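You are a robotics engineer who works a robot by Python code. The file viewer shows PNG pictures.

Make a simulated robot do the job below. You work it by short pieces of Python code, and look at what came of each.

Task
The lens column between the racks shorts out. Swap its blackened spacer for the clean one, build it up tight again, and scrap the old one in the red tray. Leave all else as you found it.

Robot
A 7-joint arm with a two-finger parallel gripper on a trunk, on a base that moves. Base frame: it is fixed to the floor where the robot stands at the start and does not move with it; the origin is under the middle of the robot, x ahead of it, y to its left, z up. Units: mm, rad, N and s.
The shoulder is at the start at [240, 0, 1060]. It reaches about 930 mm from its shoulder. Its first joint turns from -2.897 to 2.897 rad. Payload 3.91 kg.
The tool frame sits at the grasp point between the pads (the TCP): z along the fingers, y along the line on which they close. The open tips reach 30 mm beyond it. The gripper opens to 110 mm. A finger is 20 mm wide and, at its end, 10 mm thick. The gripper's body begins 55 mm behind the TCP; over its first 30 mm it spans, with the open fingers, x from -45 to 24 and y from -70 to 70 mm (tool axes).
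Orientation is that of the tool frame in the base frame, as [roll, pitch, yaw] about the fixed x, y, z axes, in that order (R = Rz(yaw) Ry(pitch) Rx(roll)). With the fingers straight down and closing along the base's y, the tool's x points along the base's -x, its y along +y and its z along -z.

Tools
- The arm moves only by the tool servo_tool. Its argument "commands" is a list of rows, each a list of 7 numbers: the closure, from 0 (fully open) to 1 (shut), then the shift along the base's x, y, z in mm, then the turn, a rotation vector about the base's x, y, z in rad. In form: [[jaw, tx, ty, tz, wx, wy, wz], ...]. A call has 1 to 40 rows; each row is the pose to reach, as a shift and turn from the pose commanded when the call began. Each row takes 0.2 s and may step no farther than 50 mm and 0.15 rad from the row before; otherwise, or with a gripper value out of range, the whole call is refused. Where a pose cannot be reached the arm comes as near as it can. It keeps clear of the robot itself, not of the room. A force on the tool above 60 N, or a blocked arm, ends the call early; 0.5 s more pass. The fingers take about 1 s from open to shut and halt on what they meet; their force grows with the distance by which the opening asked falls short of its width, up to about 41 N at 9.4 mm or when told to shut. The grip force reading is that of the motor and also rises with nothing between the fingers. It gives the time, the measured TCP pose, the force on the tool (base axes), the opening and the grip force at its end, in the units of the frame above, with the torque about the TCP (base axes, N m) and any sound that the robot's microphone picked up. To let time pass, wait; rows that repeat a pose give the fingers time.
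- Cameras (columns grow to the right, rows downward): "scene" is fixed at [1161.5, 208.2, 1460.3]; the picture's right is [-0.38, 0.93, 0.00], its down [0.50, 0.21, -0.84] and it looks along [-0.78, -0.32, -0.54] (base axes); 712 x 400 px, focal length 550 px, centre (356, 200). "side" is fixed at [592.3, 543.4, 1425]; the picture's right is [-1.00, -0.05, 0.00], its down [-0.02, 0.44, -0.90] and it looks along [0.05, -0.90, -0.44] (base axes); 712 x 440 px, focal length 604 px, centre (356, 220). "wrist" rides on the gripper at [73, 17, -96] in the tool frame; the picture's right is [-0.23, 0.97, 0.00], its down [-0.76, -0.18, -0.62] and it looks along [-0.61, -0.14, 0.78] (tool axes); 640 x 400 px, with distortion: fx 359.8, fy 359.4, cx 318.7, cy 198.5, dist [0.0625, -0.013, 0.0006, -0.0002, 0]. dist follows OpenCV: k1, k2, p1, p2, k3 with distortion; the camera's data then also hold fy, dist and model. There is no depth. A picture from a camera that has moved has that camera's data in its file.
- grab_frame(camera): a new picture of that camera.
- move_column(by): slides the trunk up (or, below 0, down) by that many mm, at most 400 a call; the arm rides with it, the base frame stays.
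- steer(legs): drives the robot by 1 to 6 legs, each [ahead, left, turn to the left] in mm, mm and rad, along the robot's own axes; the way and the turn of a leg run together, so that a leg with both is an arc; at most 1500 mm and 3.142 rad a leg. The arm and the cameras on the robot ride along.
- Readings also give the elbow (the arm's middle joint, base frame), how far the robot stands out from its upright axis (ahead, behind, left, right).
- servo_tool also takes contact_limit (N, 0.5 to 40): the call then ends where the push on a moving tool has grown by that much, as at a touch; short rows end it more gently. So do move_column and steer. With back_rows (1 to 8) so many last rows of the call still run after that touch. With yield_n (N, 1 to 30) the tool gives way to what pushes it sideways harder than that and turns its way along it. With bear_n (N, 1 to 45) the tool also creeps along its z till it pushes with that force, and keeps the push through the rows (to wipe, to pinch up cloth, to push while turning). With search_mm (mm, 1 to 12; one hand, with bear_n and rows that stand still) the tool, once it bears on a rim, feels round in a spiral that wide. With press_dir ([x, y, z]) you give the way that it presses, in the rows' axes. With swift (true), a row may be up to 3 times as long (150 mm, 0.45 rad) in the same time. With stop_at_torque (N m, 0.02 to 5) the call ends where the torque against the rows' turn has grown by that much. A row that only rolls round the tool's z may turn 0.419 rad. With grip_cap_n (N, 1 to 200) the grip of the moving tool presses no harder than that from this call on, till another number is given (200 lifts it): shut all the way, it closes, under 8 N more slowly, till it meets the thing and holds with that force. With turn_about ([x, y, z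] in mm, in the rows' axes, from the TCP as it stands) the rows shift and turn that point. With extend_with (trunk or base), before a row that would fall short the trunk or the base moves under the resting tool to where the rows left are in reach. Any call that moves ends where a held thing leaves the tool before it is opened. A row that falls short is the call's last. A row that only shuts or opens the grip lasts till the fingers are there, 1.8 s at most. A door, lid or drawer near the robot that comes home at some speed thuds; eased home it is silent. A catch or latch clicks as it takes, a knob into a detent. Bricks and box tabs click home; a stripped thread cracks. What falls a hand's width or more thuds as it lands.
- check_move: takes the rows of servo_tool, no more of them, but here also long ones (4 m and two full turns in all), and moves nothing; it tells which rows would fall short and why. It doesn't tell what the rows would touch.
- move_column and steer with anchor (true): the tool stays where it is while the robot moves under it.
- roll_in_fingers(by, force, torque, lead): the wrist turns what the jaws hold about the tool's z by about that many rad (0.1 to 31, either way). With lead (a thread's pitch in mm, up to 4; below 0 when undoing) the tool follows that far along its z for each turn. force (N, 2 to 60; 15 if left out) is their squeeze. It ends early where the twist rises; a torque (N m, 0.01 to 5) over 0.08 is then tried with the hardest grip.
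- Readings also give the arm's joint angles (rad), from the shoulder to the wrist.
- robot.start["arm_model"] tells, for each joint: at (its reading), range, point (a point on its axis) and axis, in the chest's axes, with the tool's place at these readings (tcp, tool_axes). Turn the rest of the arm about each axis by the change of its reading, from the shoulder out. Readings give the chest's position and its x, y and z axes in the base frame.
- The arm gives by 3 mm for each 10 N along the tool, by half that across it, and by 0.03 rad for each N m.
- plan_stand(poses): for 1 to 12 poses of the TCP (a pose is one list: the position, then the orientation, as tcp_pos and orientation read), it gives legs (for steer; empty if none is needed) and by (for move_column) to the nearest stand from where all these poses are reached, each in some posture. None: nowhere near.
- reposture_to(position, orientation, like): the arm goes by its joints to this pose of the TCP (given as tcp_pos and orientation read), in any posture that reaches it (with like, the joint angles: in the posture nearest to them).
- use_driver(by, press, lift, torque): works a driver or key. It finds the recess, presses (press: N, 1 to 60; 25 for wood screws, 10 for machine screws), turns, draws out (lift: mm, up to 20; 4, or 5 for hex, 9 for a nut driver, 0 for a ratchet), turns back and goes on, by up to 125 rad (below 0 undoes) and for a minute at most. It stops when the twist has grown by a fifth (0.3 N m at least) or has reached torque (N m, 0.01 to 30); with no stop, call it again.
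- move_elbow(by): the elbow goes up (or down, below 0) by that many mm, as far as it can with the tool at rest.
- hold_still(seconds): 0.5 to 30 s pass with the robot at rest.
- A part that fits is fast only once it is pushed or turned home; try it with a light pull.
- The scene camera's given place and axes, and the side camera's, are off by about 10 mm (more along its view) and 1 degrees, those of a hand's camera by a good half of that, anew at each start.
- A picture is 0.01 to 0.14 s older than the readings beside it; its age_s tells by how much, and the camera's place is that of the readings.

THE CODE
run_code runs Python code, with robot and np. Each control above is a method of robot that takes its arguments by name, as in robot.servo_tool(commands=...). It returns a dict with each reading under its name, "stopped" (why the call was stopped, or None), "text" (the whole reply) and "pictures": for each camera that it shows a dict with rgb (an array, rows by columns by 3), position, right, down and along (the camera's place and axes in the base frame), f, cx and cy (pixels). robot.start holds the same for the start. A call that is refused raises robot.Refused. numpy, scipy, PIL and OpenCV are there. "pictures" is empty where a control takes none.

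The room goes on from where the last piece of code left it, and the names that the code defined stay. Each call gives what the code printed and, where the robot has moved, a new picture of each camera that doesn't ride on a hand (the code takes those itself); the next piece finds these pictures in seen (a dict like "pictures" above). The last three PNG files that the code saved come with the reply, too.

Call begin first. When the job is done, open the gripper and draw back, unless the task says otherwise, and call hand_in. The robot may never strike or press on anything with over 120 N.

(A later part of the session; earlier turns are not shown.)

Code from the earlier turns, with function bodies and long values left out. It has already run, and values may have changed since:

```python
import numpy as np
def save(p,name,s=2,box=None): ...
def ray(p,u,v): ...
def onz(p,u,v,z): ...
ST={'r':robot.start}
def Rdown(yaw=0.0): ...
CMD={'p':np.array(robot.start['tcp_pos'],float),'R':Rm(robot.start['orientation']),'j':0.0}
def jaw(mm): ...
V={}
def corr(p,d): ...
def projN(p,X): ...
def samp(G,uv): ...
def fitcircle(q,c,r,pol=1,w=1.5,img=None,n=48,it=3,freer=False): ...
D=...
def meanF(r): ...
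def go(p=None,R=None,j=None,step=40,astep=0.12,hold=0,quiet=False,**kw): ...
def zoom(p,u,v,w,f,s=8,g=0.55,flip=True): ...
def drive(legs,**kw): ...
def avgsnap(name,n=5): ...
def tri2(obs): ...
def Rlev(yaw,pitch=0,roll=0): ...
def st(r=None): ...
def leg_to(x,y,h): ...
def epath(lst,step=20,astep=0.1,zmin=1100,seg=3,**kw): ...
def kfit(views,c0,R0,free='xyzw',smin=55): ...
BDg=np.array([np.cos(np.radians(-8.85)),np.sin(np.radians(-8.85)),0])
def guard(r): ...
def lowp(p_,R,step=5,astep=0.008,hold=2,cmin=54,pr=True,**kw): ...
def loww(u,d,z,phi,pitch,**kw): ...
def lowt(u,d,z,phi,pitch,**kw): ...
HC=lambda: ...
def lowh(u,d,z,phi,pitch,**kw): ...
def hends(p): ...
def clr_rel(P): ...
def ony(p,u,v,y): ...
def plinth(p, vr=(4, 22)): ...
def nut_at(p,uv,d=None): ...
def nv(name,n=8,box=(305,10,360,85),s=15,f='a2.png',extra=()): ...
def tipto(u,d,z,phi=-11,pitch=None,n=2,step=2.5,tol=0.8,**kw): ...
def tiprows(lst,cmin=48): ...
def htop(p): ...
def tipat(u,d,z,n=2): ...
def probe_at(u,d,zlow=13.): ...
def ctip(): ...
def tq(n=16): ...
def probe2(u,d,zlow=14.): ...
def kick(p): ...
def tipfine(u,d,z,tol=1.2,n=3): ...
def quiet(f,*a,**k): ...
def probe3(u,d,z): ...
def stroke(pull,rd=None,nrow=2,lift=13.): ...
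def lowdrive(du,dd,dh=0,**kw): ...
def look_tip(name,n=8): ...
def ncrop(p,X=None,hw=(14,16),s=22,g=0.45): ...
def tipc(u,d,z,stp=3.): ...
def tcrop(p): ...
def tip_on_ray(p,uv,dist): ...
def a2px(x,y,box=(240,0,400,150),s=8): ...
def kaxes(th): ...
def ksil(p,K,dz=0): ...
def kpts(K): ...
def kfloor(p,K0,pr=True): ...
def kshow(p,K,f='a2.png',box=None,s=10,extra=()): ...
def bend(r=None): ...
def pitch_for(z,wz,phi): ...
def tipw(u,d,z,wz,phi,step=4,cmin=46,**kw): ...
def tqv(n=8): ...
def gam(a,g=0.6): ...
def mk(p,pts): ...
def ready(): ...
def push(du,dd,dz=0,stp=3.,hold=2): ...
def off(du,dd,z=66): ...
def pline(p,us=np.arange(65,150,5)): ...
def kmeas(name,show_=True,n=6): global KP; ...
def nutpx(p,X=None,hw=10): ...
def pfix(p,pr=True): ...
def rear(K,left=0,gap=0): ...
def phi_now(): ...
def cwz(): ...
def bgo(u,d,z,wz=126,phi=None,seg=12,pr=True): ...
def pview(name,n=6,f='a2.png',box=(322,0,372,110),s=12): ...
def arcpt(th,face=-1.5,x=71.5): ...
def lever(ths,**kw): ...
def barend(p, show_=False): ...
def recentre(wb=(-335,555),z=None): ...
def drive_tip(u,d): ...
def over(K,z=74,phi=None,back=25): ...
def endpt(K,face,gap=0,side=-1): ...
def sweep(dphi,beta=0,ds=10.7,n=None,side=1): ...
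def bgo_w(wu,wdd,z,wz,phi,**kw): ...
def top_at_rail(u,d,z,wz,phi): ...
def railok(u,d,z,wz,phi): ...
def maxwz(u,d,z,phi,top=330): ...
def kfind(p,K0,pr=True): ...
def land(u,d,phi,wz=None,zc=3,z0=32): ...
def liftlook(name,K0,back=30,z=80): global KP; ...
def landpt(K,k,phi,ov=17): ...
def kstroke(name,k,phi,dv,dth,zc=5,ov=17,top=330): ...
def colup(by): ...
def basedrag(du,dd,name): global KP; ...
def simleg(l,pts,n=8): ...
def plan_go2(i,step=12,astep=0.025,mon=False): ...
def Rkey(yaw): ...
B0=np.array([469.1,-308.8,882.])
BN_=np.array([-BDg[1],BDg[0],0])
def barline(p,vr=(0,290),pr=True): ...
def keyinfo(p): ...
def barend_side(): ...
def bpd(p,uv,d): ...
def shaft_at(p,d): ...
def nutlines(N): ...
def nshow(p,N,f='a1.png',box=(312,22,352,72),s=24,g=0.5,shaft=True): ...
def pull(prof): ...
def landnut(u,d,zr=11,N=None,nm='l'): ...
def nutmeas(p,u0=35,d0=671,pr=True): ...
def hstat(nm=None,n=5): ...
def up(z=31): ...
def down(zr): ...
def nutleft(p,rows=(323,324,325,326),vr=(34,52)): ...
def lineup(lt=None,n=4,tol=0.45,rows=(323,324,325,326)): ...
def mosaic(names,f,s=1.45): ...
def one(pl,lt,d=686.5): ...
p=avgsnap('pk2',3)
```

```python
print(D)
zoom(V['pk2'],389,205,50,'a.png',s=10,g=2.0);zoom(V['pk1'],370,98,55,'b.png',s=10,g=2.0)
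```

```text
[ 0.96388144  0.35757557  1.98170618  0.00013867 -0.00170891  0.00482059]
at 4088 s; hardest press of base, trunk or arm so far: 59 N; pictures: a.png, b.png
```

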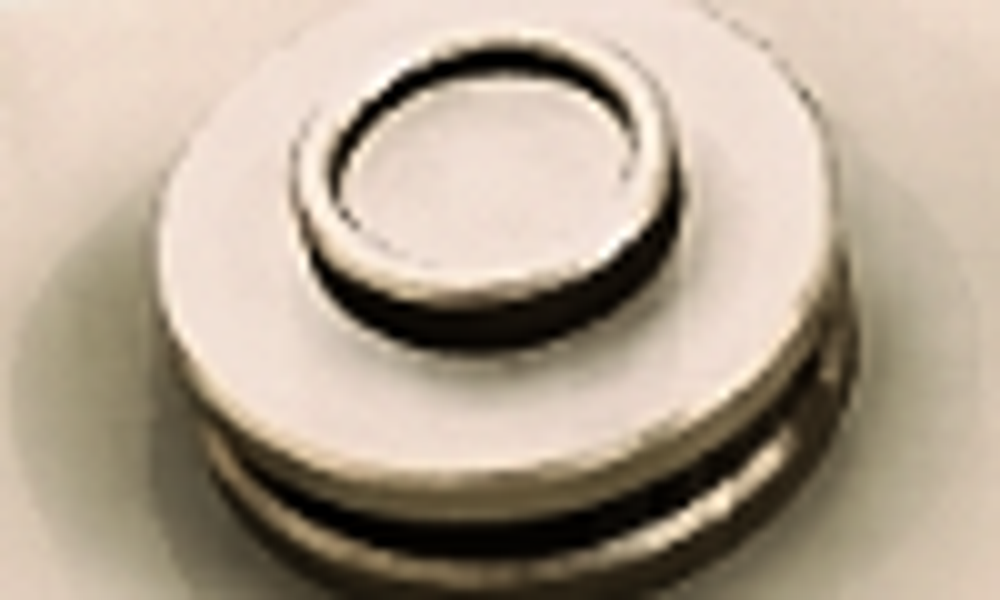

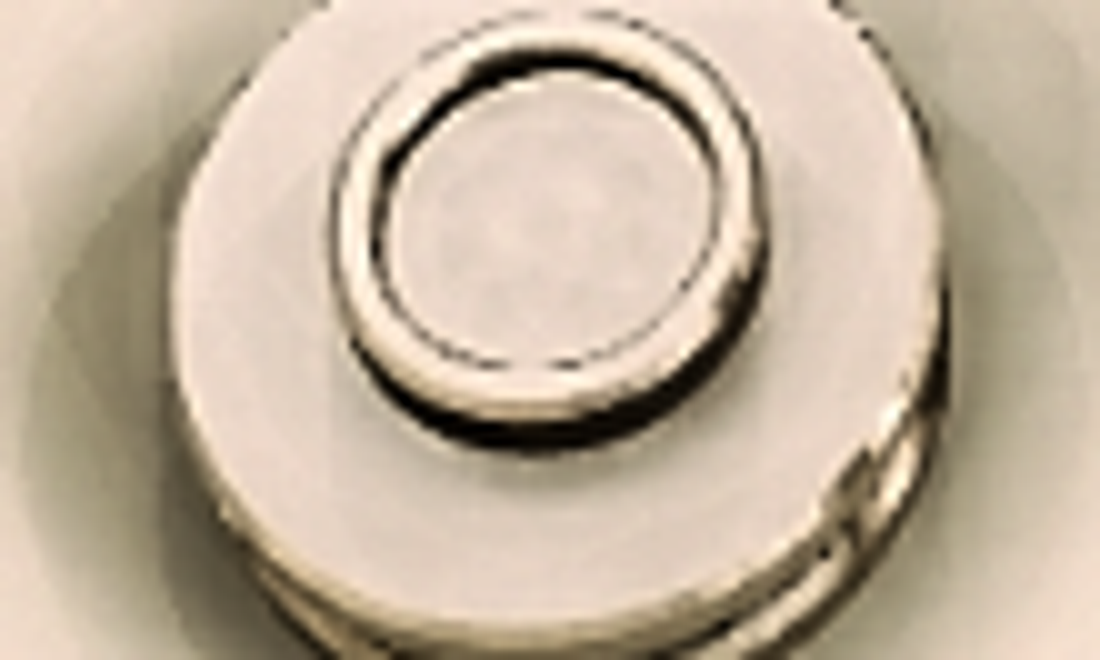

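```python
q0,q1,q2=[corr(V[n],D) for n in('pk0','pk1','pk2')]
X,res=tri2([(q0,(355.2,96)),(q1,(369.7,109.0)),(q2,(389.8,217.3))]);print('knob top',X,res)
X2,res=tri2([(q1,(434.6,135)),(q2,(445.5,228.5)),(q0,(405.8,118.7))]);print('screw',X2,res)
for z in (876,878,880,882):
    print(z,[np.round(np.r_[c[:2],r,rms,sh],2) for c,r,rms,sh in [fitcircle(q,[X[0],X[1],z],19,0,2.5) for q in(q1,q2)]])
for q in (q1,q2): print(fitcircle(q,X,10,0,1.5))
```

```text
knob top [ 574.2 -845.9  882.9] [array([ 0.2, -0.7]), array([-0.6,  1.1]), array([ 0.2, -0.1])]
screw [ 612.9 -815.   865.1] [array([-0.6,  2. ]), array([ 0.3, -0.2]), array([ 0.2, -1.3])]
876 [array([ 574.71, -845.43,   20.21,    0.19,    0.75]), array([ 572.27, -845.64,   18.48,    0.15,    0.35])]
878 [array([ 573.76, -845.4 ,   19.99,    0.19,    0.73]), array([ 574.61, -846.02,   19.77,    0.16,    0.52])]
880 [array([ 572.82, -845.37,   19.76,    0.19,    0.73]), array([ 572.81, -845.9 ,   19.52,    0.16,    0.52])]
882 [array([ 571.88, -845.33,   19.53,    0.19,    0.75]), array([ 570.98, -845.77,   19.25,    0.17,    0.54])]
(array([ 572.72947968, -845.60007076,  882.9       ]), np.float64(9.83540439051446), 0.1554148534016944, np.float64(0.5416666666666666))
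(array([ 573.85374122, -845.79801384,  882.9       ]), np.float64(9.947030601856712), 0.18038525276794895, np.float64(0.5833333333333334))
at 4088 s; hardest press of base, trunk or arm so far: 59 N; pictures: none, as the robot has not moved
```

```python
PK0=np.array([574.0,-845.8]);RP=Rdown(np.radians(-7))
r=go([*PK0,945],RP,j=jaw(52),step=15,hold=3,quiet=True);guard(r);st()
r=go([*PK0,920],step=6,hold=3,quiet=True,contact_limit=4);guard(r);st()
p=avgsnap('pk3',3);q=corr(p,D);c=fitcircle(q,[*PK0,878],20,0,2.5);c2=fitcircle(q,[*PK0,884],10,0,2.5);print(c,c2,r['tcp_pos']);save(p,'a.png',2)
Fs=[robot.hold_still(seconds=2) for i in range(4)];F0=np.mean([meanF(x) for x in Fs],0);print(F0,np.std([meanF(x) for x in Fs],0))
```

```text
tcp [573.2, -846.0, 946.6] q [ 1.44  1.53 -1.58  1.97 -1.62  1.57 -2.61] elbow [ 228. -957. 1150.] wrist [ 572. -846. 1150.] chest z 1165.6  
tcp [573.1, -845.1, 922.4] q [ 1.44  1.5  -1.63  1.97 -1.66  1.54 -2.61] elbow [ 227. -957. 1139.] wrist [ 571. -845. 1126.] chest z 1165.6  
(array([ 573.51190333, -847.0414173 ,  878.        ]), np.float64(20.021030533124648), 0.1675193368392024, np.float64(0.5416666666666666)) (array([ 571.41508031, -846.33828246,  884.        ]), np.float64(9.277093848324022), 0.16129067663151167, np.float64(0.6041666666666666)) [573.1, -845.1, 922.4]
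[-0.045   0.06    0.0025] [0.08616844 0.05147815 0.09010411]
at 4100 s; hardest press of base, trunk or arm so far: 59 N; pictures: scene, side, a.png
```

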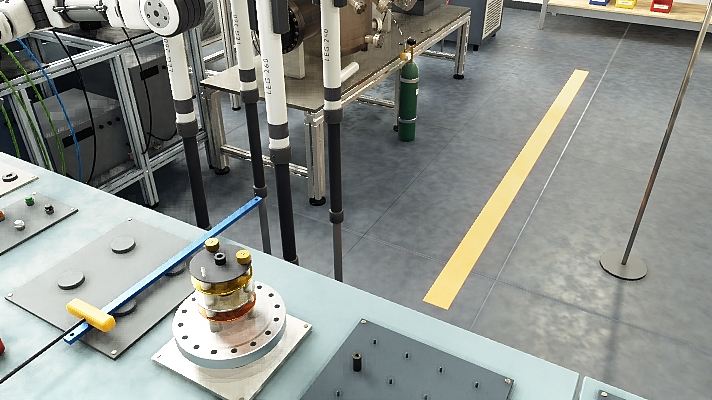

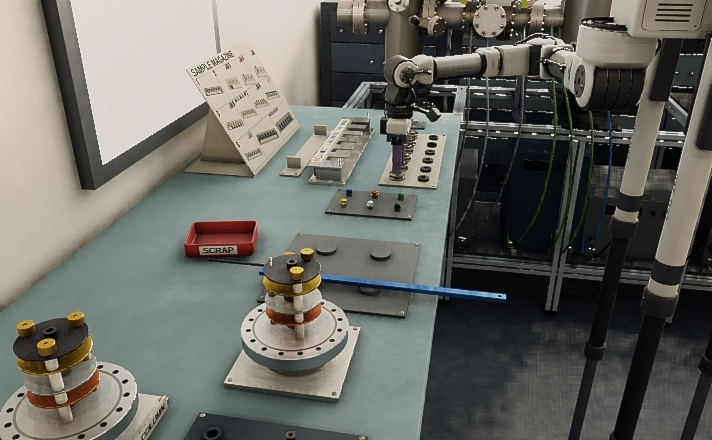

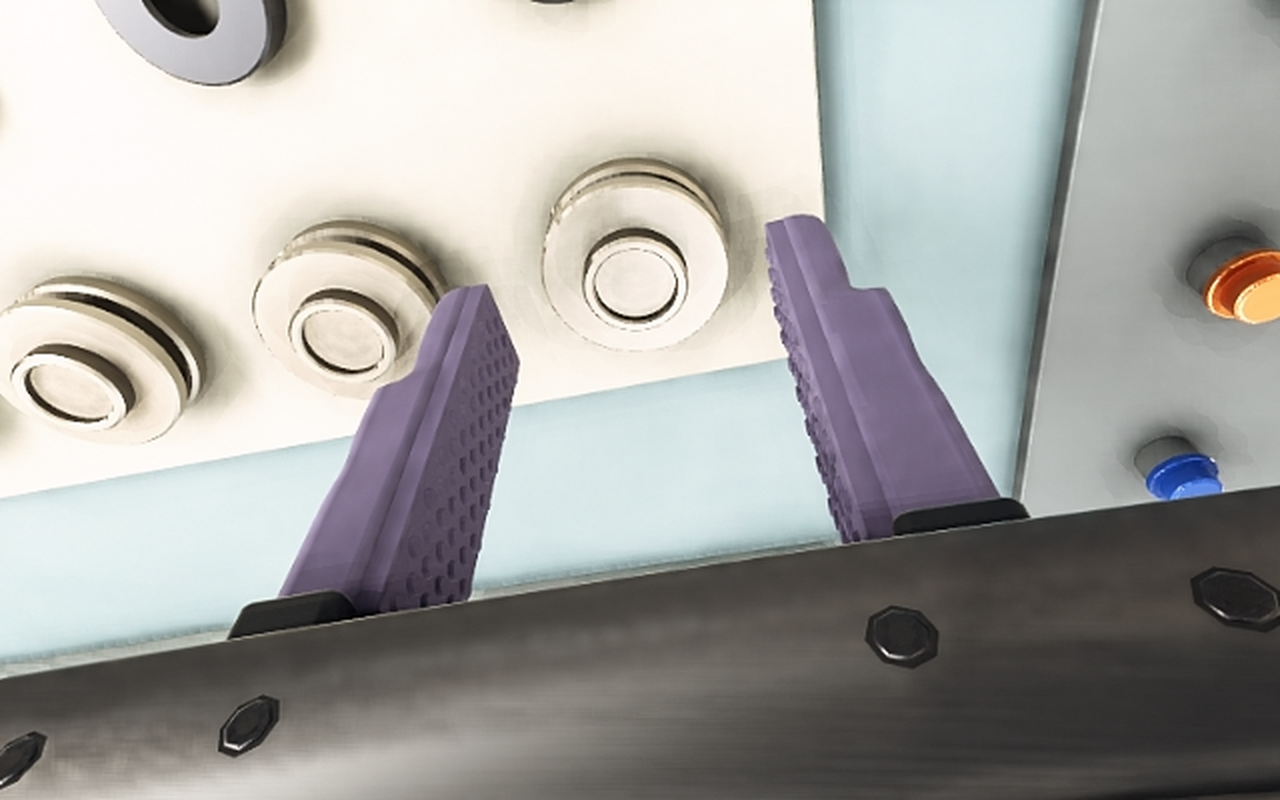

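```python
PK0=np.array([574.2,-846.6])
r=go([*PK0,897.5],step=3,hold=3,quiet=True,contact_limit=4);print(r['stopped']);st()
r=go(j=1,hold=6,grip_cap_n=15,quiet=True);print(r['opening'],r['gripper_force'],r['contact_force'],r['tcp_pos'])
PKG=dict(tcp=list(r['tcp_pos']),ori=list(r['orientation']),base=list(r['robot x, y, heading']));p=avgsnap('pk4',3)
r=go(CMD['p']+[0,0,10],step=1.5,hold=2,quiet=True,contact_limit=5);print(r['stopped'],r['opening']);st()
Fs=[robot.hold_still(seconds=4) for i in range(4)];F1=np.mean([meanF(x) for x in Fs],0);print(F1,np.std([meanF(x) for x in Fs],0))
p=avgsnap('pk5',3);save(p,'a.png',2)
```

```text
None
tcp [572.8, -847.7, 898.7] q [ 1.44  1.48 -1.67  1.96 -1.7   1.51 -2.62] elbow [ 228. -956. 1128.] wrist [ 572. -847. 1102.] chest z 1165.6  
39.7 12.2 [-0.5, -0.6, -1.0] [572.8, -847.7, 898.7]
None 39.7
tcp [573.6, -846.6, 909.9] q [ 1.44  1.49 -1.66  1.96 -1.68  1.52 -2.62] elbow [ 228. -956. 1134.] wrist [ 572. -847. 1113.] chest z 1165.6  
[-0.02   0.015 -1.335] [0.06708204 0.06576473 0.03905125]
at 4123 s; hardest press of base, trunk or arm so far: 59 N; pictures: scene, side, a.png
```

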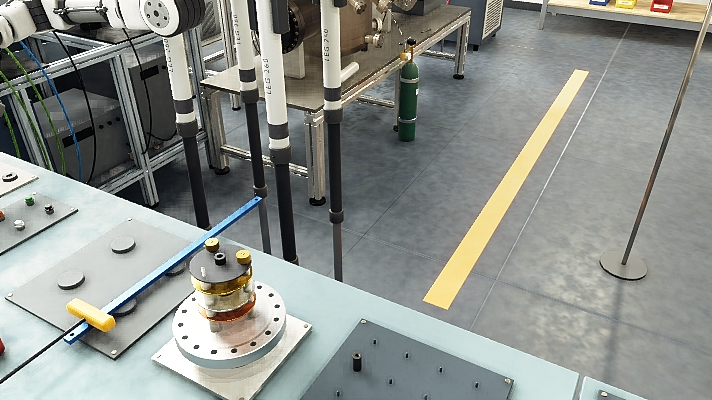

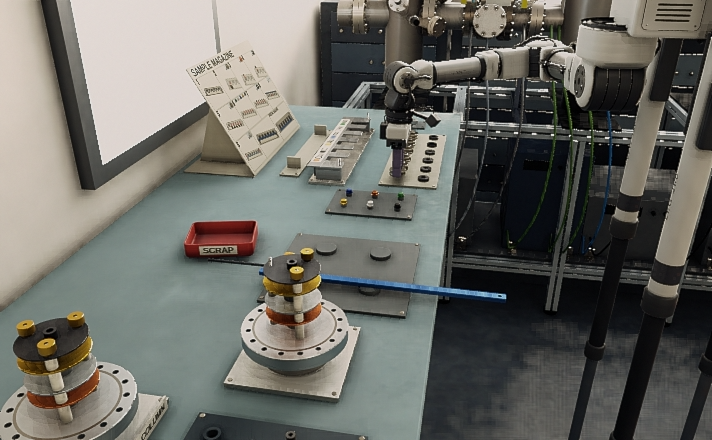

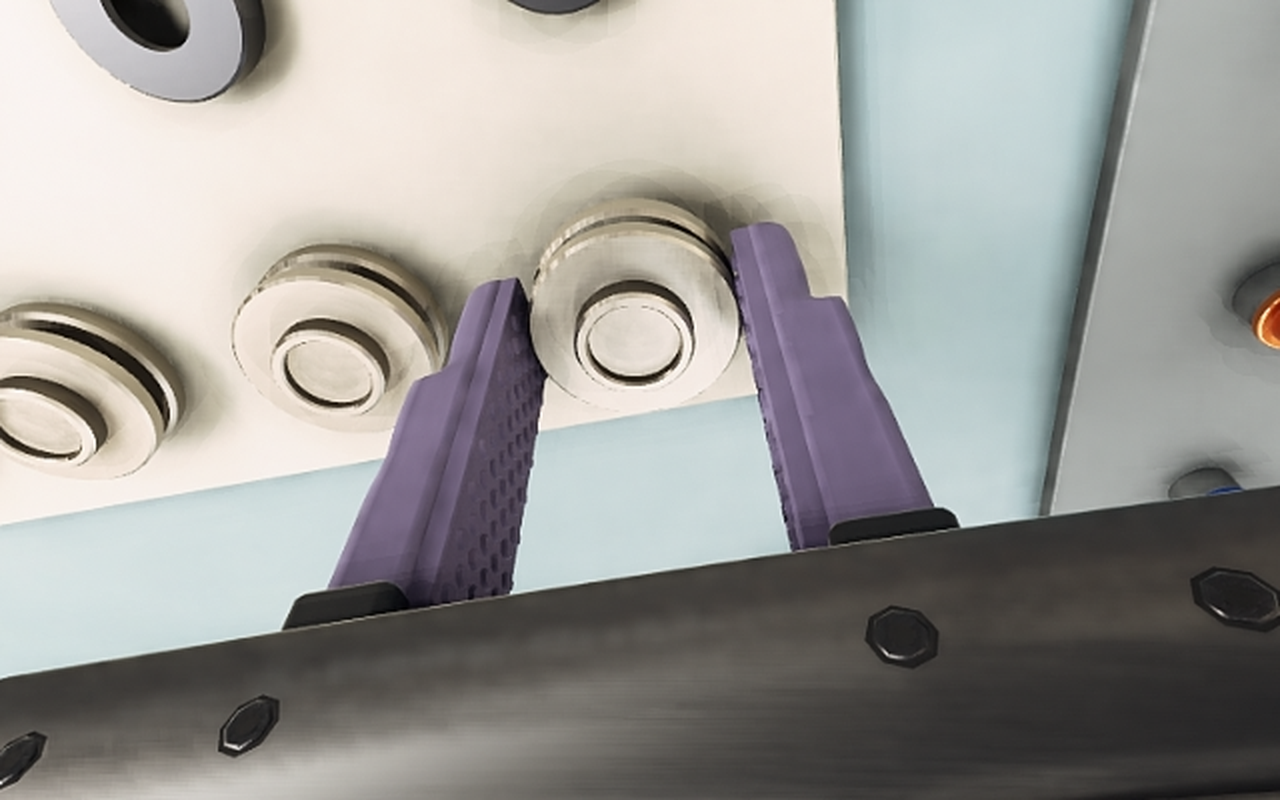

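```python
r=go([*PK0,897.3],step=1.5,hold=3,quiet=True,contact_limit=4);print(r['stopped'],r['tcp_pos'],meanF(r))
r=go(j=jaw(52),hold=4,quiet=True);r=go(CMD['p']+[0,0,40],step=5,hold=1,quiet=True);guard(r)
p=avgsnap('pk6',3);q=corr(p,D);print(fitcircle(q,[*PK0,878],20,0,2.5))
r=go(j=jaw(104),hold=1,quiet=True)
KC=B0+(-71+424-48)*BDg;print(KC)
ok=epath([((590,-800,1060),RP),((700,-520,1100),RP),((KC[0],KC[1],1060),Rdown(np.radians(-8.85))),((KC[0],KC[1],990),Rdown(np.radians(-8.85)))])
p=avgsnap('k0',3);save(p,'a.png',2)
```

```text
None [572.2, -845.7, 898.7] [ 0.1   0.18 -1.24]
(array([ 572.28701609, -847.17320933,  878.        ]), np.float64(19.992197462706244), 0.14059605027000988, np.float64(0.625))
[ 770.46882245 -355.72369181  882.        ]
tcp [588.3, -799.2, 1062.0] q [ 1.34  1.69 -1.38  1.97 -1.39  1.7  -2.5 ] elbow [ 263. -949. 1213.] wrist [ 588. -801. 1266.] chest z 1165.2  
tcp [698.1, -520.6, 1101.3] q [ 0.59  1.82 -1.43  1.68 -1.31  1.68 -2.02] elbow [ 475. -801. 1258.] wrist [ 698. -519. 1306.] chest z 1165.2  
tcp [769.0, -356.4, 1062.1] q [ 0.09  1.76 -1.57  1.2  -1.4   1.64 -2.  ] elbow [ 543. -638. 1234.] wrist [ 769. -357. 1267.] chest z 1165.2  
tcp [768.2, -356.3, 992.1] q [ 0.1   1.67 -1.63  1.24 -1.46  1.55 -1.97] elbow [ 548. -643. 1200.] wrist [ 767. -356. 1197.] chest z 1165.3
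at 4146 s; hardest press of base, trunk or arm so far: 59 N; pictures: scene, side, a.png
```

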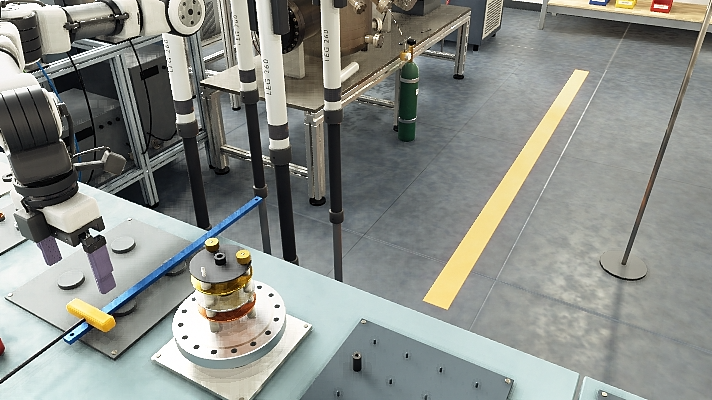

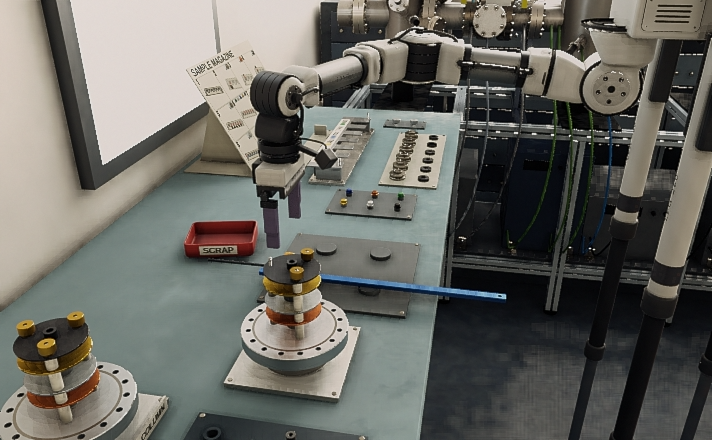

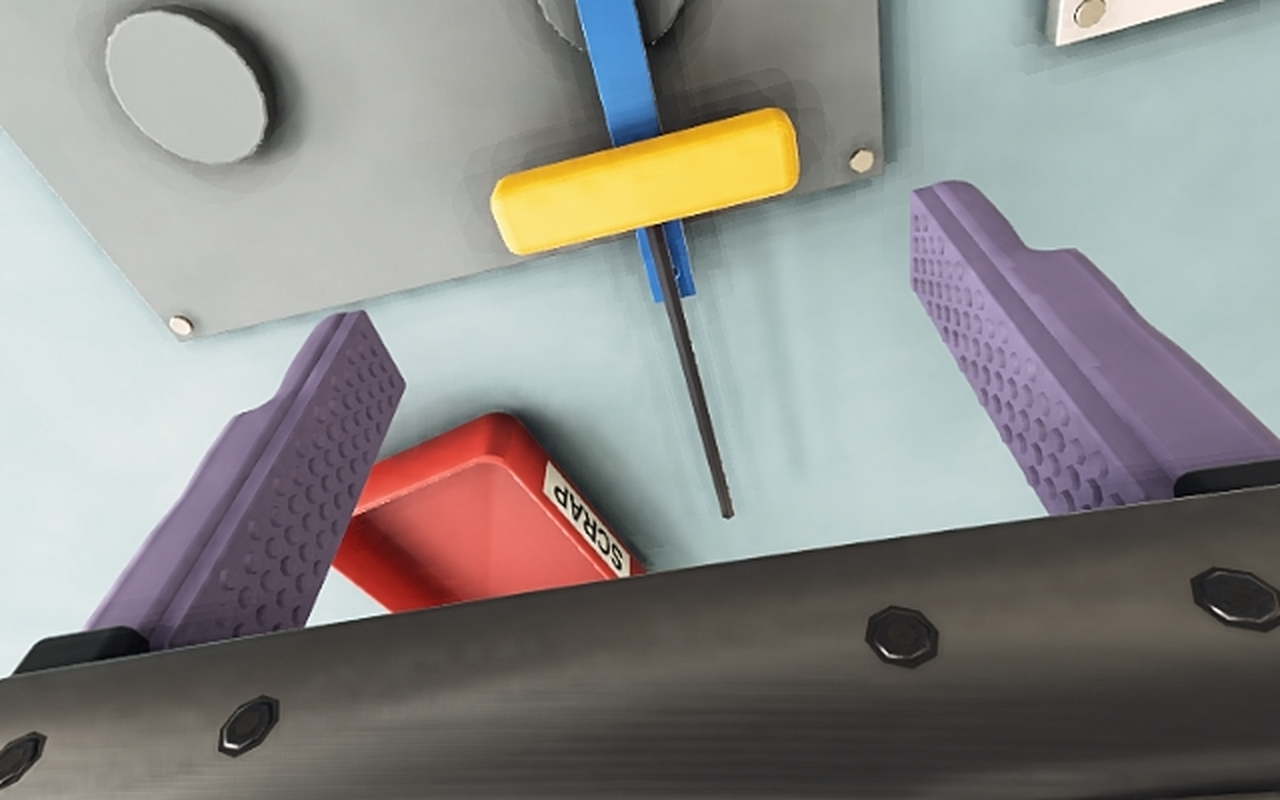

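```python
def sn(X): X=np.array(X)-B0;return np.array([X@BDg,X@BN_,X[2]+882]).round(1)
def bpz(q,u,v,z):
    o,d=ray(q,u,v);return o+d*(z-o[2])/d[2]
q=corr(V['k0'],D)
c=barline(q,vr=(0,160));print(c,np.polyval(c,310-376))
kf=kfit([q],np.r_[KC[:2],890],Rkey(-8.85));print(kf,sn(kf[0]))
print('bar end',sn(bpz(q,327,150.7,882)),sn(bpz(q,347.3,147,882)),'tip',sn(bpz(q,364,258.5,890)),'shaft root',sn(bpz(q,327.5,115,890)))
zoom(q,345,185,130,'a.png',s=5,g=1)
```

```text
n 59 range 266.0 295.0 left at 376: -3.73 yaw -9.47 width -15.00
[-0.01079935 -3.73048933] -3.017732267165747
(array([ 774.3, -359. ,  890.5]), np.float64(0.9), np.float64(0.14)) [309.3  -2.6 890.5]
bar end [352.4  -8.8 882. ] [352.8   4.7 882. ] tip [452.6  -0.9 890. ] shaft root [324.1  -2.3 890. ]
at 4146 s; hardest press of base, trunk or arm so far: 59 N; pictures: a.png
```

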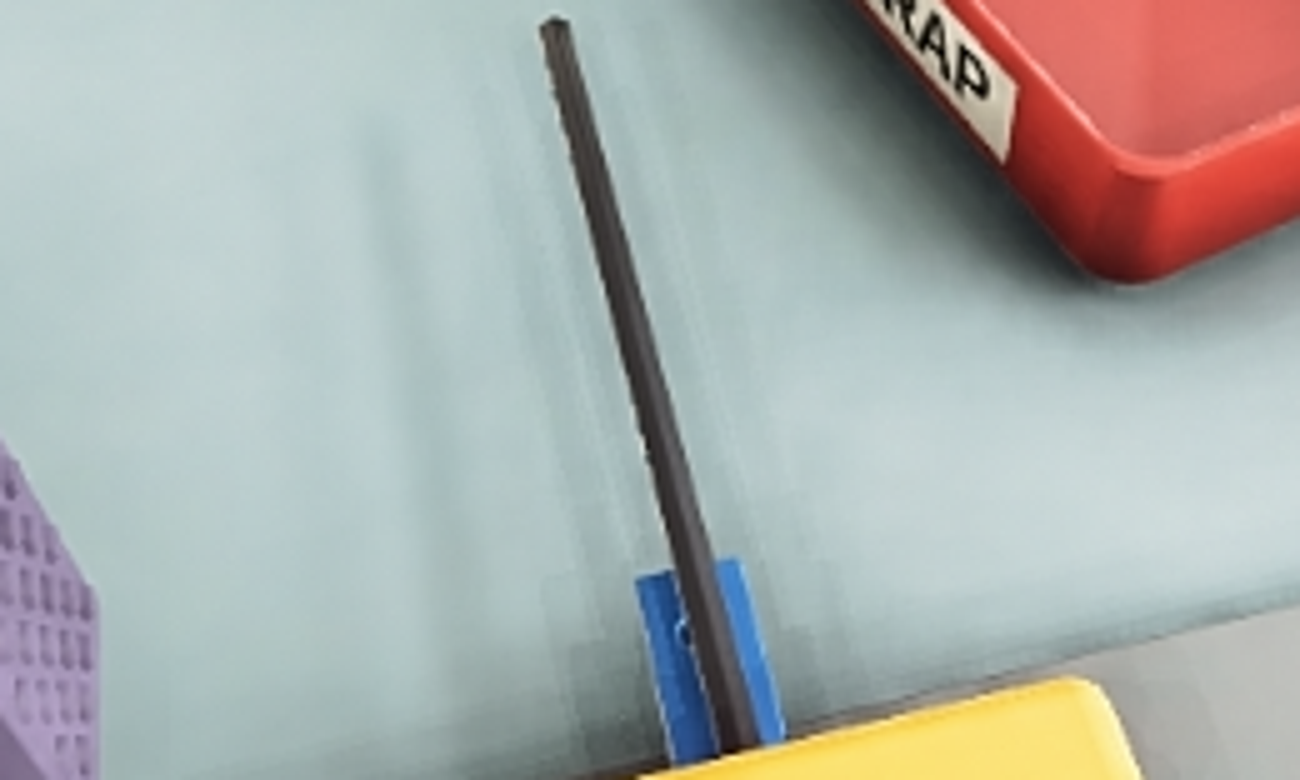

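```python
RK1=Rdown(np.radians(-8.0))
r=go([775.0,-359.0,945],RK1,j=jaw(98),step=8,hold=3,quiet=True);guard(r);st()
p=avgsnap('k1',3);q=corr(p,D);kf=kfit([q],np.r_[774.3,-359,890],Rkey(-8.85));print(kf,sn(kf[0]),sn(r['tcp_pos']))
e=kf[0][:2]-np.array(r['tcp_pos'])[:2]
r=go(np.r_[CMD['p'][:2]+e,912.5],step=3,hold=3,quiet=True,contact_limit=3);print(r['stopped']);st()
p=avgsnap('k2',3);q=corr(p,D);kf=kfit([q],np.r_[774.3,-359,890],Rkey(-8.85));print(kf,sn(kf[0]),sn(r['tcp_pos']));save(p,'a.png',2)
```

```text
tcp [772.7, -357.7, 945.1] q [ 0.1   1.61 -1.67  1.23 -1.5   1.49 -2.  ] elbow [ 549. -643. 1177.] wrist [ 772. -359. 1151.] chest z 1165.2  
(array([ 774.2, -356.3,  890.5]), np.float64(0.9), np.float64(0.34)) [308.8   0.  890.5] [307.5  -1.6 945.1]
None
tcp [776.2, -359.6, 913.7] q [ 0.09  1.57 -1.7   1.21 -1.52  1.45 -2.01] elbow [ 550. -640. 1161.] wrist [ 774. -359. 1120.] chest z 1165.2  
(array([ 774.8, -357.9,  890.8]), np.float64(1.0), np.float64(0.37)) [309.6  -1.5 890.8] [311.3  -2.9 913.7]
at 4151 s; hardest press of base, trunk or arm so far: 59 N; pictures: scene, side, a.png
```

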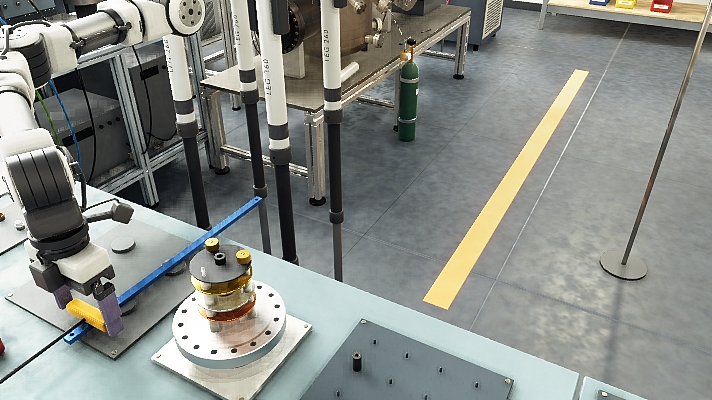

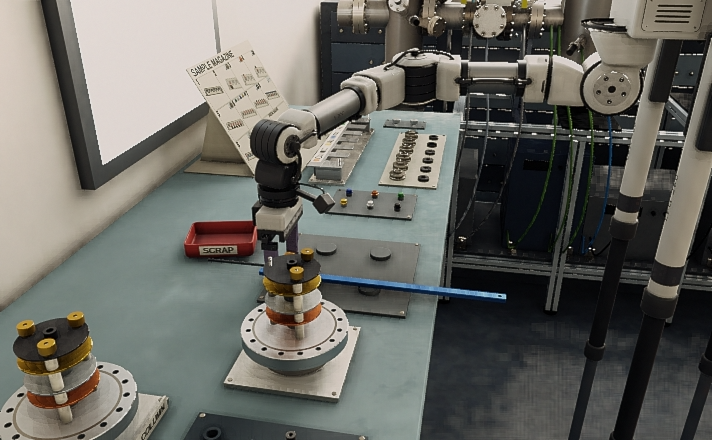

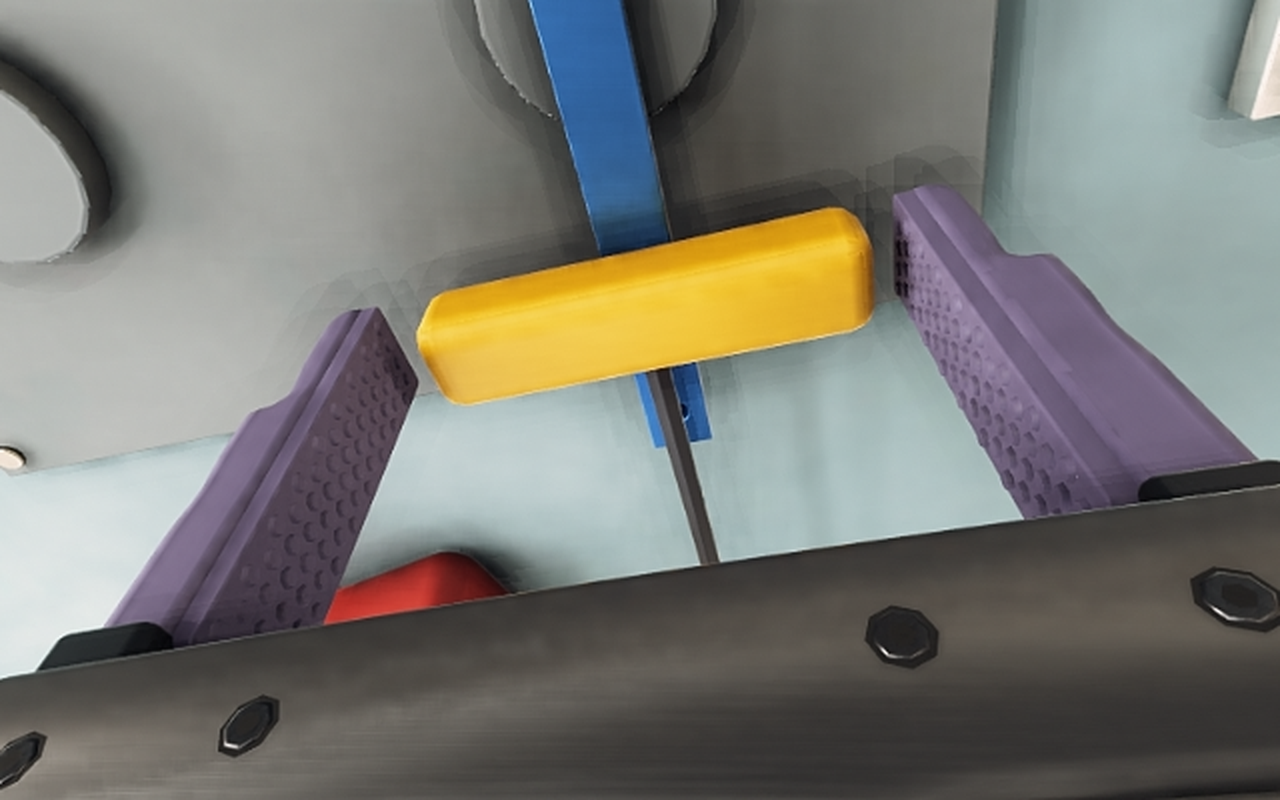

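```python
def rect(q,z,sr_,nr,h=0.25):
    S=np.arange(*sr_,h);N=np.arange(*nr,h);P=B0+S[:,None,None]*BDg+N[None,:,None]*BN_;P[...,2]=z
    uv=projN(q,P.reshape(-1,3));I=q['rgb'].astype(float)
    return S,N,np.stack([samp(I[...,c],uv).reshape(len(S),len(N)) for c in range(3)],2)
def cross(x,y,lv,rising=True,first=True):
    k=np.nonzero(((y[:-1]<lv)&(y[1:]>=lv)) if rising else ((y[:-1]>=lv)&(y[1:]<lv)))[0]
    if not len(k): return np.nan
    i=k[0] if first else k[-1];return x[i]+(lv-y[i])/(y[i+1]-y[i])*(x[i+1]-x[i])
def barmeas(q,s0=(262,290),pr=True):
    S,N,I=rect(q,882,(s0[0],s0[1]),(-20,20));b=(I[...,2]-I[...,0]).mean(0);lv=(np.percentile(b,85)+np.percentile(b,15))/2
    r1,l1=cross(N,b,lv),cross(N,b,lv,False,False)
    S,N,I=rect(q,882,(343,349),(-20,20));b=(I[...,2]-I[...,0]).mean(0);lv=(b.max()+np.median(b))/2
    r2,l2=cross(N,b,lv),cross(N,b,lv,False,False)
    S,N,I=rect(q,882,(340,365),(l2-3.5,l2-1));b=(I[...,2]-I[...,0]).mean(1);e=cross(S,b,(b[:20].mean()+b[-20:].mean())/2,False,False)
    if pr: print('bar near: right %.2f left %.2f | end: right %.2f left %.2f s_end %.1f'%(r1,l1,r2,l2,e))
    return (r1+l1-0.4)/2,(r2+l2-0.4)/2,e
barmeas(corr(V['k2'],D));barmeas(corr(V['k1'],D));barmeas(corr(V['k0'],D),(272,290))
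r=go(CMD['p']+[-1.2,1.2,0],hold=3,quiet=True);st()
r=go(j=1,hold=6,grip_cap_n=14,quiet=True);print(r['opening'],r['gripper_force'],r['tcp_pos'])
r=go(CMD['p']+[0,0,4],step=1,hold=3,quiet=True);guard(r);st()
p=avgsnap('k3',3);q=corr(p,D);kf=kfit([q],np.r_[774.3,-359,894],Rkey(-8.85));print(kf,sn(kf[0]),sn(r['tcp_pos']));barmeas(q)
```

```text
bar near: right -7.67 left 6.34 | end: right -7.61 left 6.06 s_end 352.9
bar near: right -6.37 left 7.60 | end: right -6.34 left 7.30 s_end 351.8
bar near: right -9.21 left 4.78 | end: right -9.16 left 4.49 s_end 352.6
tcp [775.1, -356.3, 914.3] q [ 0.08  1.57 -1.7   1.21 -1.52  1.45 -2.  ] elbow [ 550. -638. 1161.] wrist [ 774. -357. 1120.] chest z 1165.2  
83.7 11.7 [775.0, -356.2, 914.3]
tcp [774.2, -357.4, 919.2] q [ 0.09  1.58 -1.7   1.22 -1.52  1.45 -2.  ] elbow [ 550. -640. 1163.] wrist [ 773. -358. 1123.] chest z 1165.2  
(array([ 773.6, -359. ,  893. ]), np.float64(0.9), np.float64(0.39)) [308.6  -2.8 893. ] [308.9  -1.1 919.2]
bar near: right -7.81 left 6.15 | end: right -7.81 left 6.05 s_end 351.1
at 4156 s; hardest press of base, trunk or arm so far: 59 N; pictures: scene, side
```

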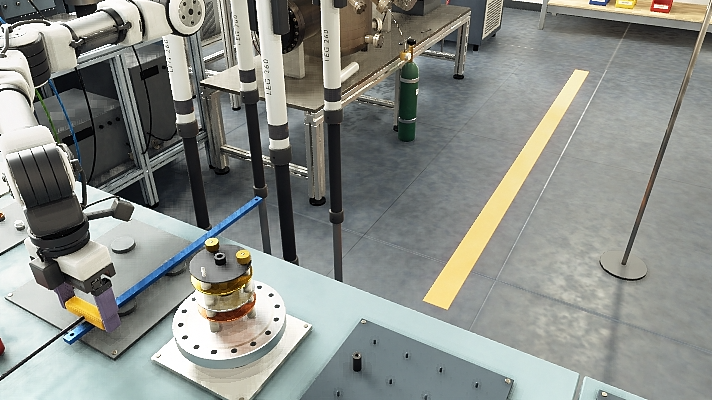

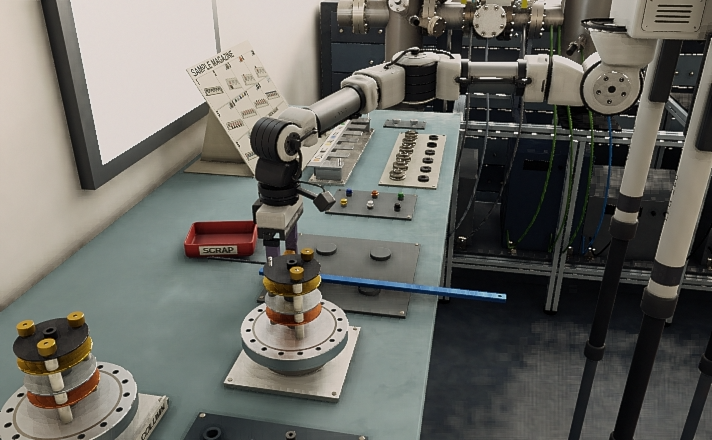

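```python
def shaftmeas(q,z=890.,ss=((360,372),(395,410)),pr=True):
    out=[]
    for a,b in ss:
        S,N,I=rect(q,z,(a,b),(-14,14));y=I[...,1].mean(0);lv=(y.min()+np.percentile(y,80))/2
        out.append(((a+b)/2,(cross(N,y,lv,False)+cross(N,y,lv,True,False))/2))
    (s1,n1),(s2,n2)=out;k=(n2-n1)/(s2-s1)
    if pr: print('shaft',np.round(out,2).tolist(),'yaw rel %.2f'%np.degrees(k),'n at 320: %.2f'%(n1+k*(320-s1)))
    return n1+k*(320-s1),np.degrees(k)
shaftmeas(corr(V['k2'],D));shaftmeas(corr(V['k0'],D),ss=((360,372),(430,445)))
r=go(CMD['p']+11*BDg+[0,0,-2],Rdown(np.radians(-8.9)),step=1.5,astep=0.01,hold=3,quiet=True);guard(r);st()
p=avgsnap('k4',3);q=corr(p,D);print(sn(r['tcp_pos']),np.degrees(r['orientation']));barmeas(q);shaftmeas(q,r['tcp_pos'][2]-24,((372,384),(405,420)));save(p,'a.png',2)
```

```text
shaft [[366.0, -0.68], [402.5, -4.23]] yaw rel -5.57 n at 320: 3.79
shaft [[366.0, -2.1], [437.5, -1.01]] yaw rel 0.87 n at 320: -2.80
tcp [784.4, -357.7, 915.9] q [ 0.06  1.57 -1.7   1.16 -1.52  1.45 -2.02] elbow [ 551. -632. 1161.] wrist [ 785. -358. 1121.] chest z 1165.2  
[319.1   0.2 915.9] [179.90874767   0.05729578 171.14249341]
bar near: right -7.12 left 6.97 | end: right -7.15 left 6.36 s_end nan
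shaft [[378.0, -0.48], [412.5, 0.66]] yaw rel 1.90 n at 320: -2.40
at 4159 s; hardest press of base, trunk or arm so far: 59 N; pictures: scene, side, a.png
```

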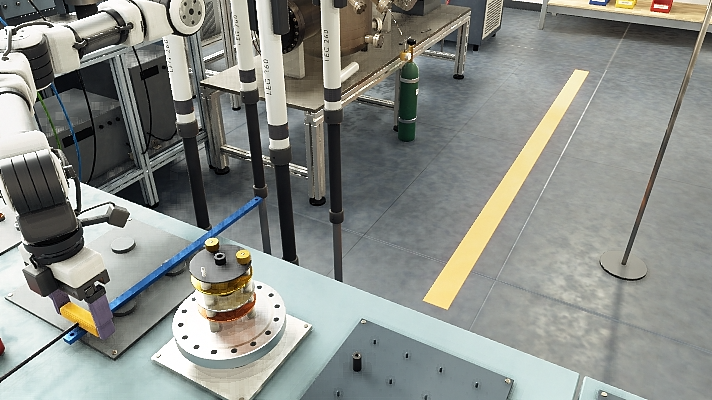

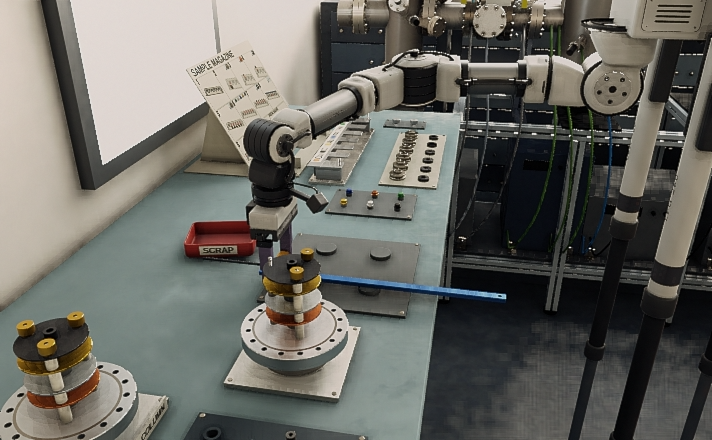

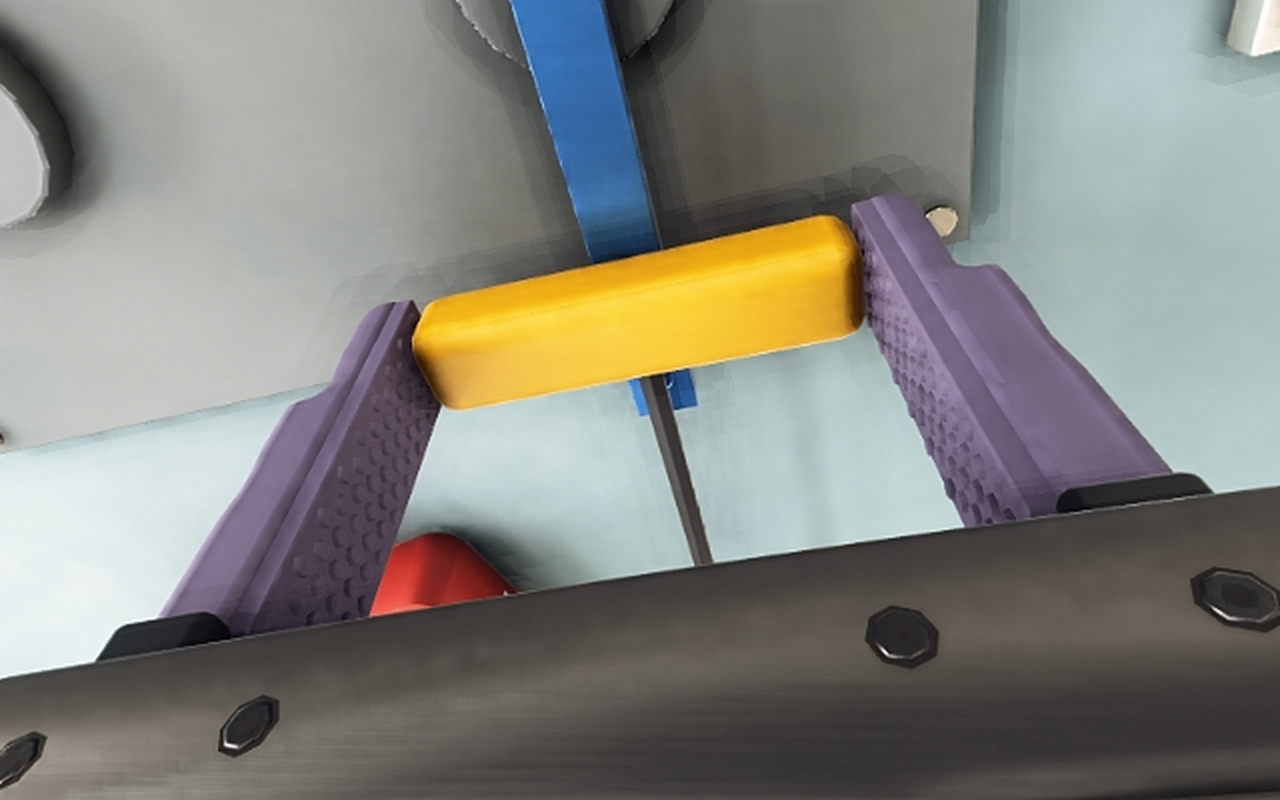

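```python
r=go(CMD['p']+[0,0,-1.3],step=0.7,hold=3,quiet=True);guard(r);st();print(sn(r['tcp_pos']))
r=go(j=jaw(98),hold=5,quiet=True);r=go(CMD['p']+[0,0,25],step=3,hold=1,quiet=True);guard(r)
r=go(CMD['p']+[0,0,35],step=8,hold=3,quiet=True);guard(r)
p=avgsnap('k5',3);q=corr(p,D);kf=kfit([q],np.r_[784,-359,890],Rkey(-8.85));print(kf,sn(kf[0]));barmeas(q,(275,295));shaftmeas(q,890,((360,372),(425,440)));save(p,'a.png',2)
```

```text
tcp [784.8, -357.7, 915.4] q [ 0.06  1.57 -1.7   1.16 -1.52  1.45 -2.02] elbow [ 551. -632. 1160.] wrist [ 784. -358. 1120.] chest z 1165.2  
[319.5   0.3 915.4]
(array([ 785.6, -359.4,  889. ]), np.float64(-0.1), np.float64(0.24)) [320.5  -1.3 889. ]
bar near: right -8.14 left 5.87 | end: right -8.12 left 5.42 s_end 352.4
shaft [[366.0, -1.5], [432.5, -1.66]] yaw rel -0.14 n at 320: -1.39
at 4165 s; hardest press of base, trunk or arm so far: 59 N; pictures: scene, side, a.png
```

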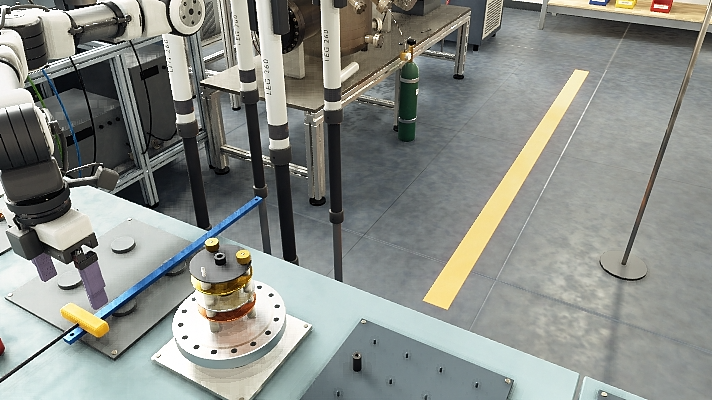

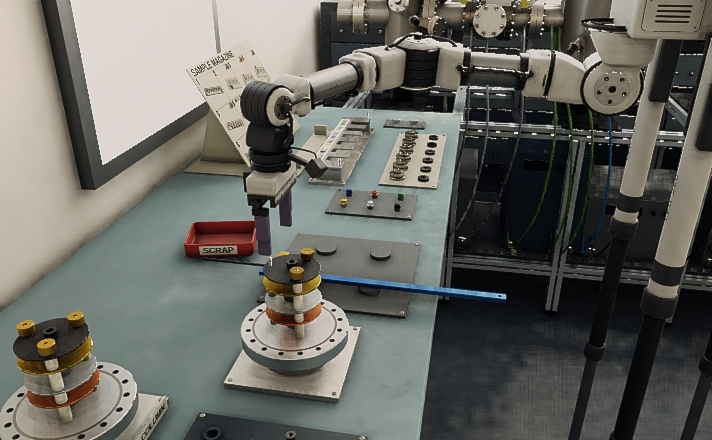

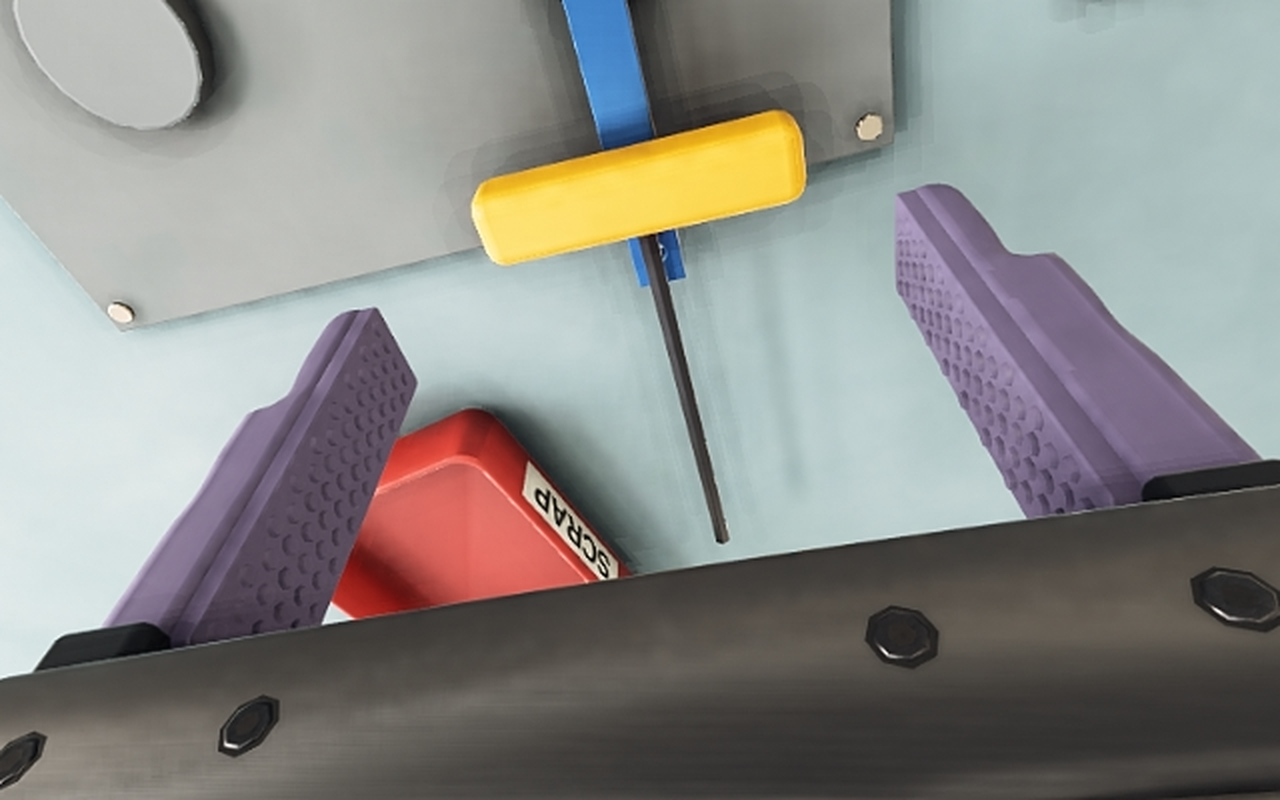

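```python
ok=epath([((770,-380,1080),RP),((700,-520,1100),RP),((590,-800,1060),RP),((*PK0,960),RP)])
r=go(j=jaw(52),hold=3,quiet=True)
r=go([*PK0,920],step=6,hold=3,quiet=True,contact_limit=4);guard(r);st()
p=avgsnap('pk7',3);q=corr(p,D);c=fitcircle(q,[*PK0,878],20,0,2.5);print(c);e=c[0][:2]-np.array(r['tcp_pos'])[:2];print(e);save(p,'a.png',2)
```

```text
tcp [767.1, -380.1, 1081.0] q [ 0.15  1.79 -1.54  1.24 -1.37  1.66 -2.04] elbow [ 538. -658. 1245.] wrist [ 767. -381. 1286.] chest z 1165.2  
tcp [698.5, -520.4, 1101.6] q [ 0.6   1.82 -1.43  1.69 -1.31  1.68 -2.02] elbow [ 475. -801. 1258.] wrist [ 697. -520. 1306.] chest z 1165.2  
tcp [587.7, -799.5, 1060.2] q [ 1.34  1.68 -1.38  1.97 -1.39  1.7  -2.5 ] elbow [ 262. -949. 1213.] wrist [ 587. -800. 1267.] chest z 1165.2  
tcp [571.9, -846.4, 961.7] q [ 1.44  1.56 -1.56  1.98 -1.58  1.58 -2.62] elbow [ 227. -958. 1162.] wrist [ 571. -848. 1167.] chest z 1165.2  
tcp [574.3, -847.1, 922.9] q [ 1.44  1.52 -1.64  1.97 -1.65  1.53 -2.62] elbow [ 228. -957. 1143.] wrist [ 573. -847. 1127.] chest z 1165.2  
(array([ 573.37305561, -847.77929332,  878.        ]), np.float64(20.169893468506498), 0.1502783973098747, np.float64(0.5833333333333334))
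[-0.92694439 -0.67929332]
at 4186 s; hardest press of base, trunk or arm so far: 59 N; pictures: scene, side, a.png
```

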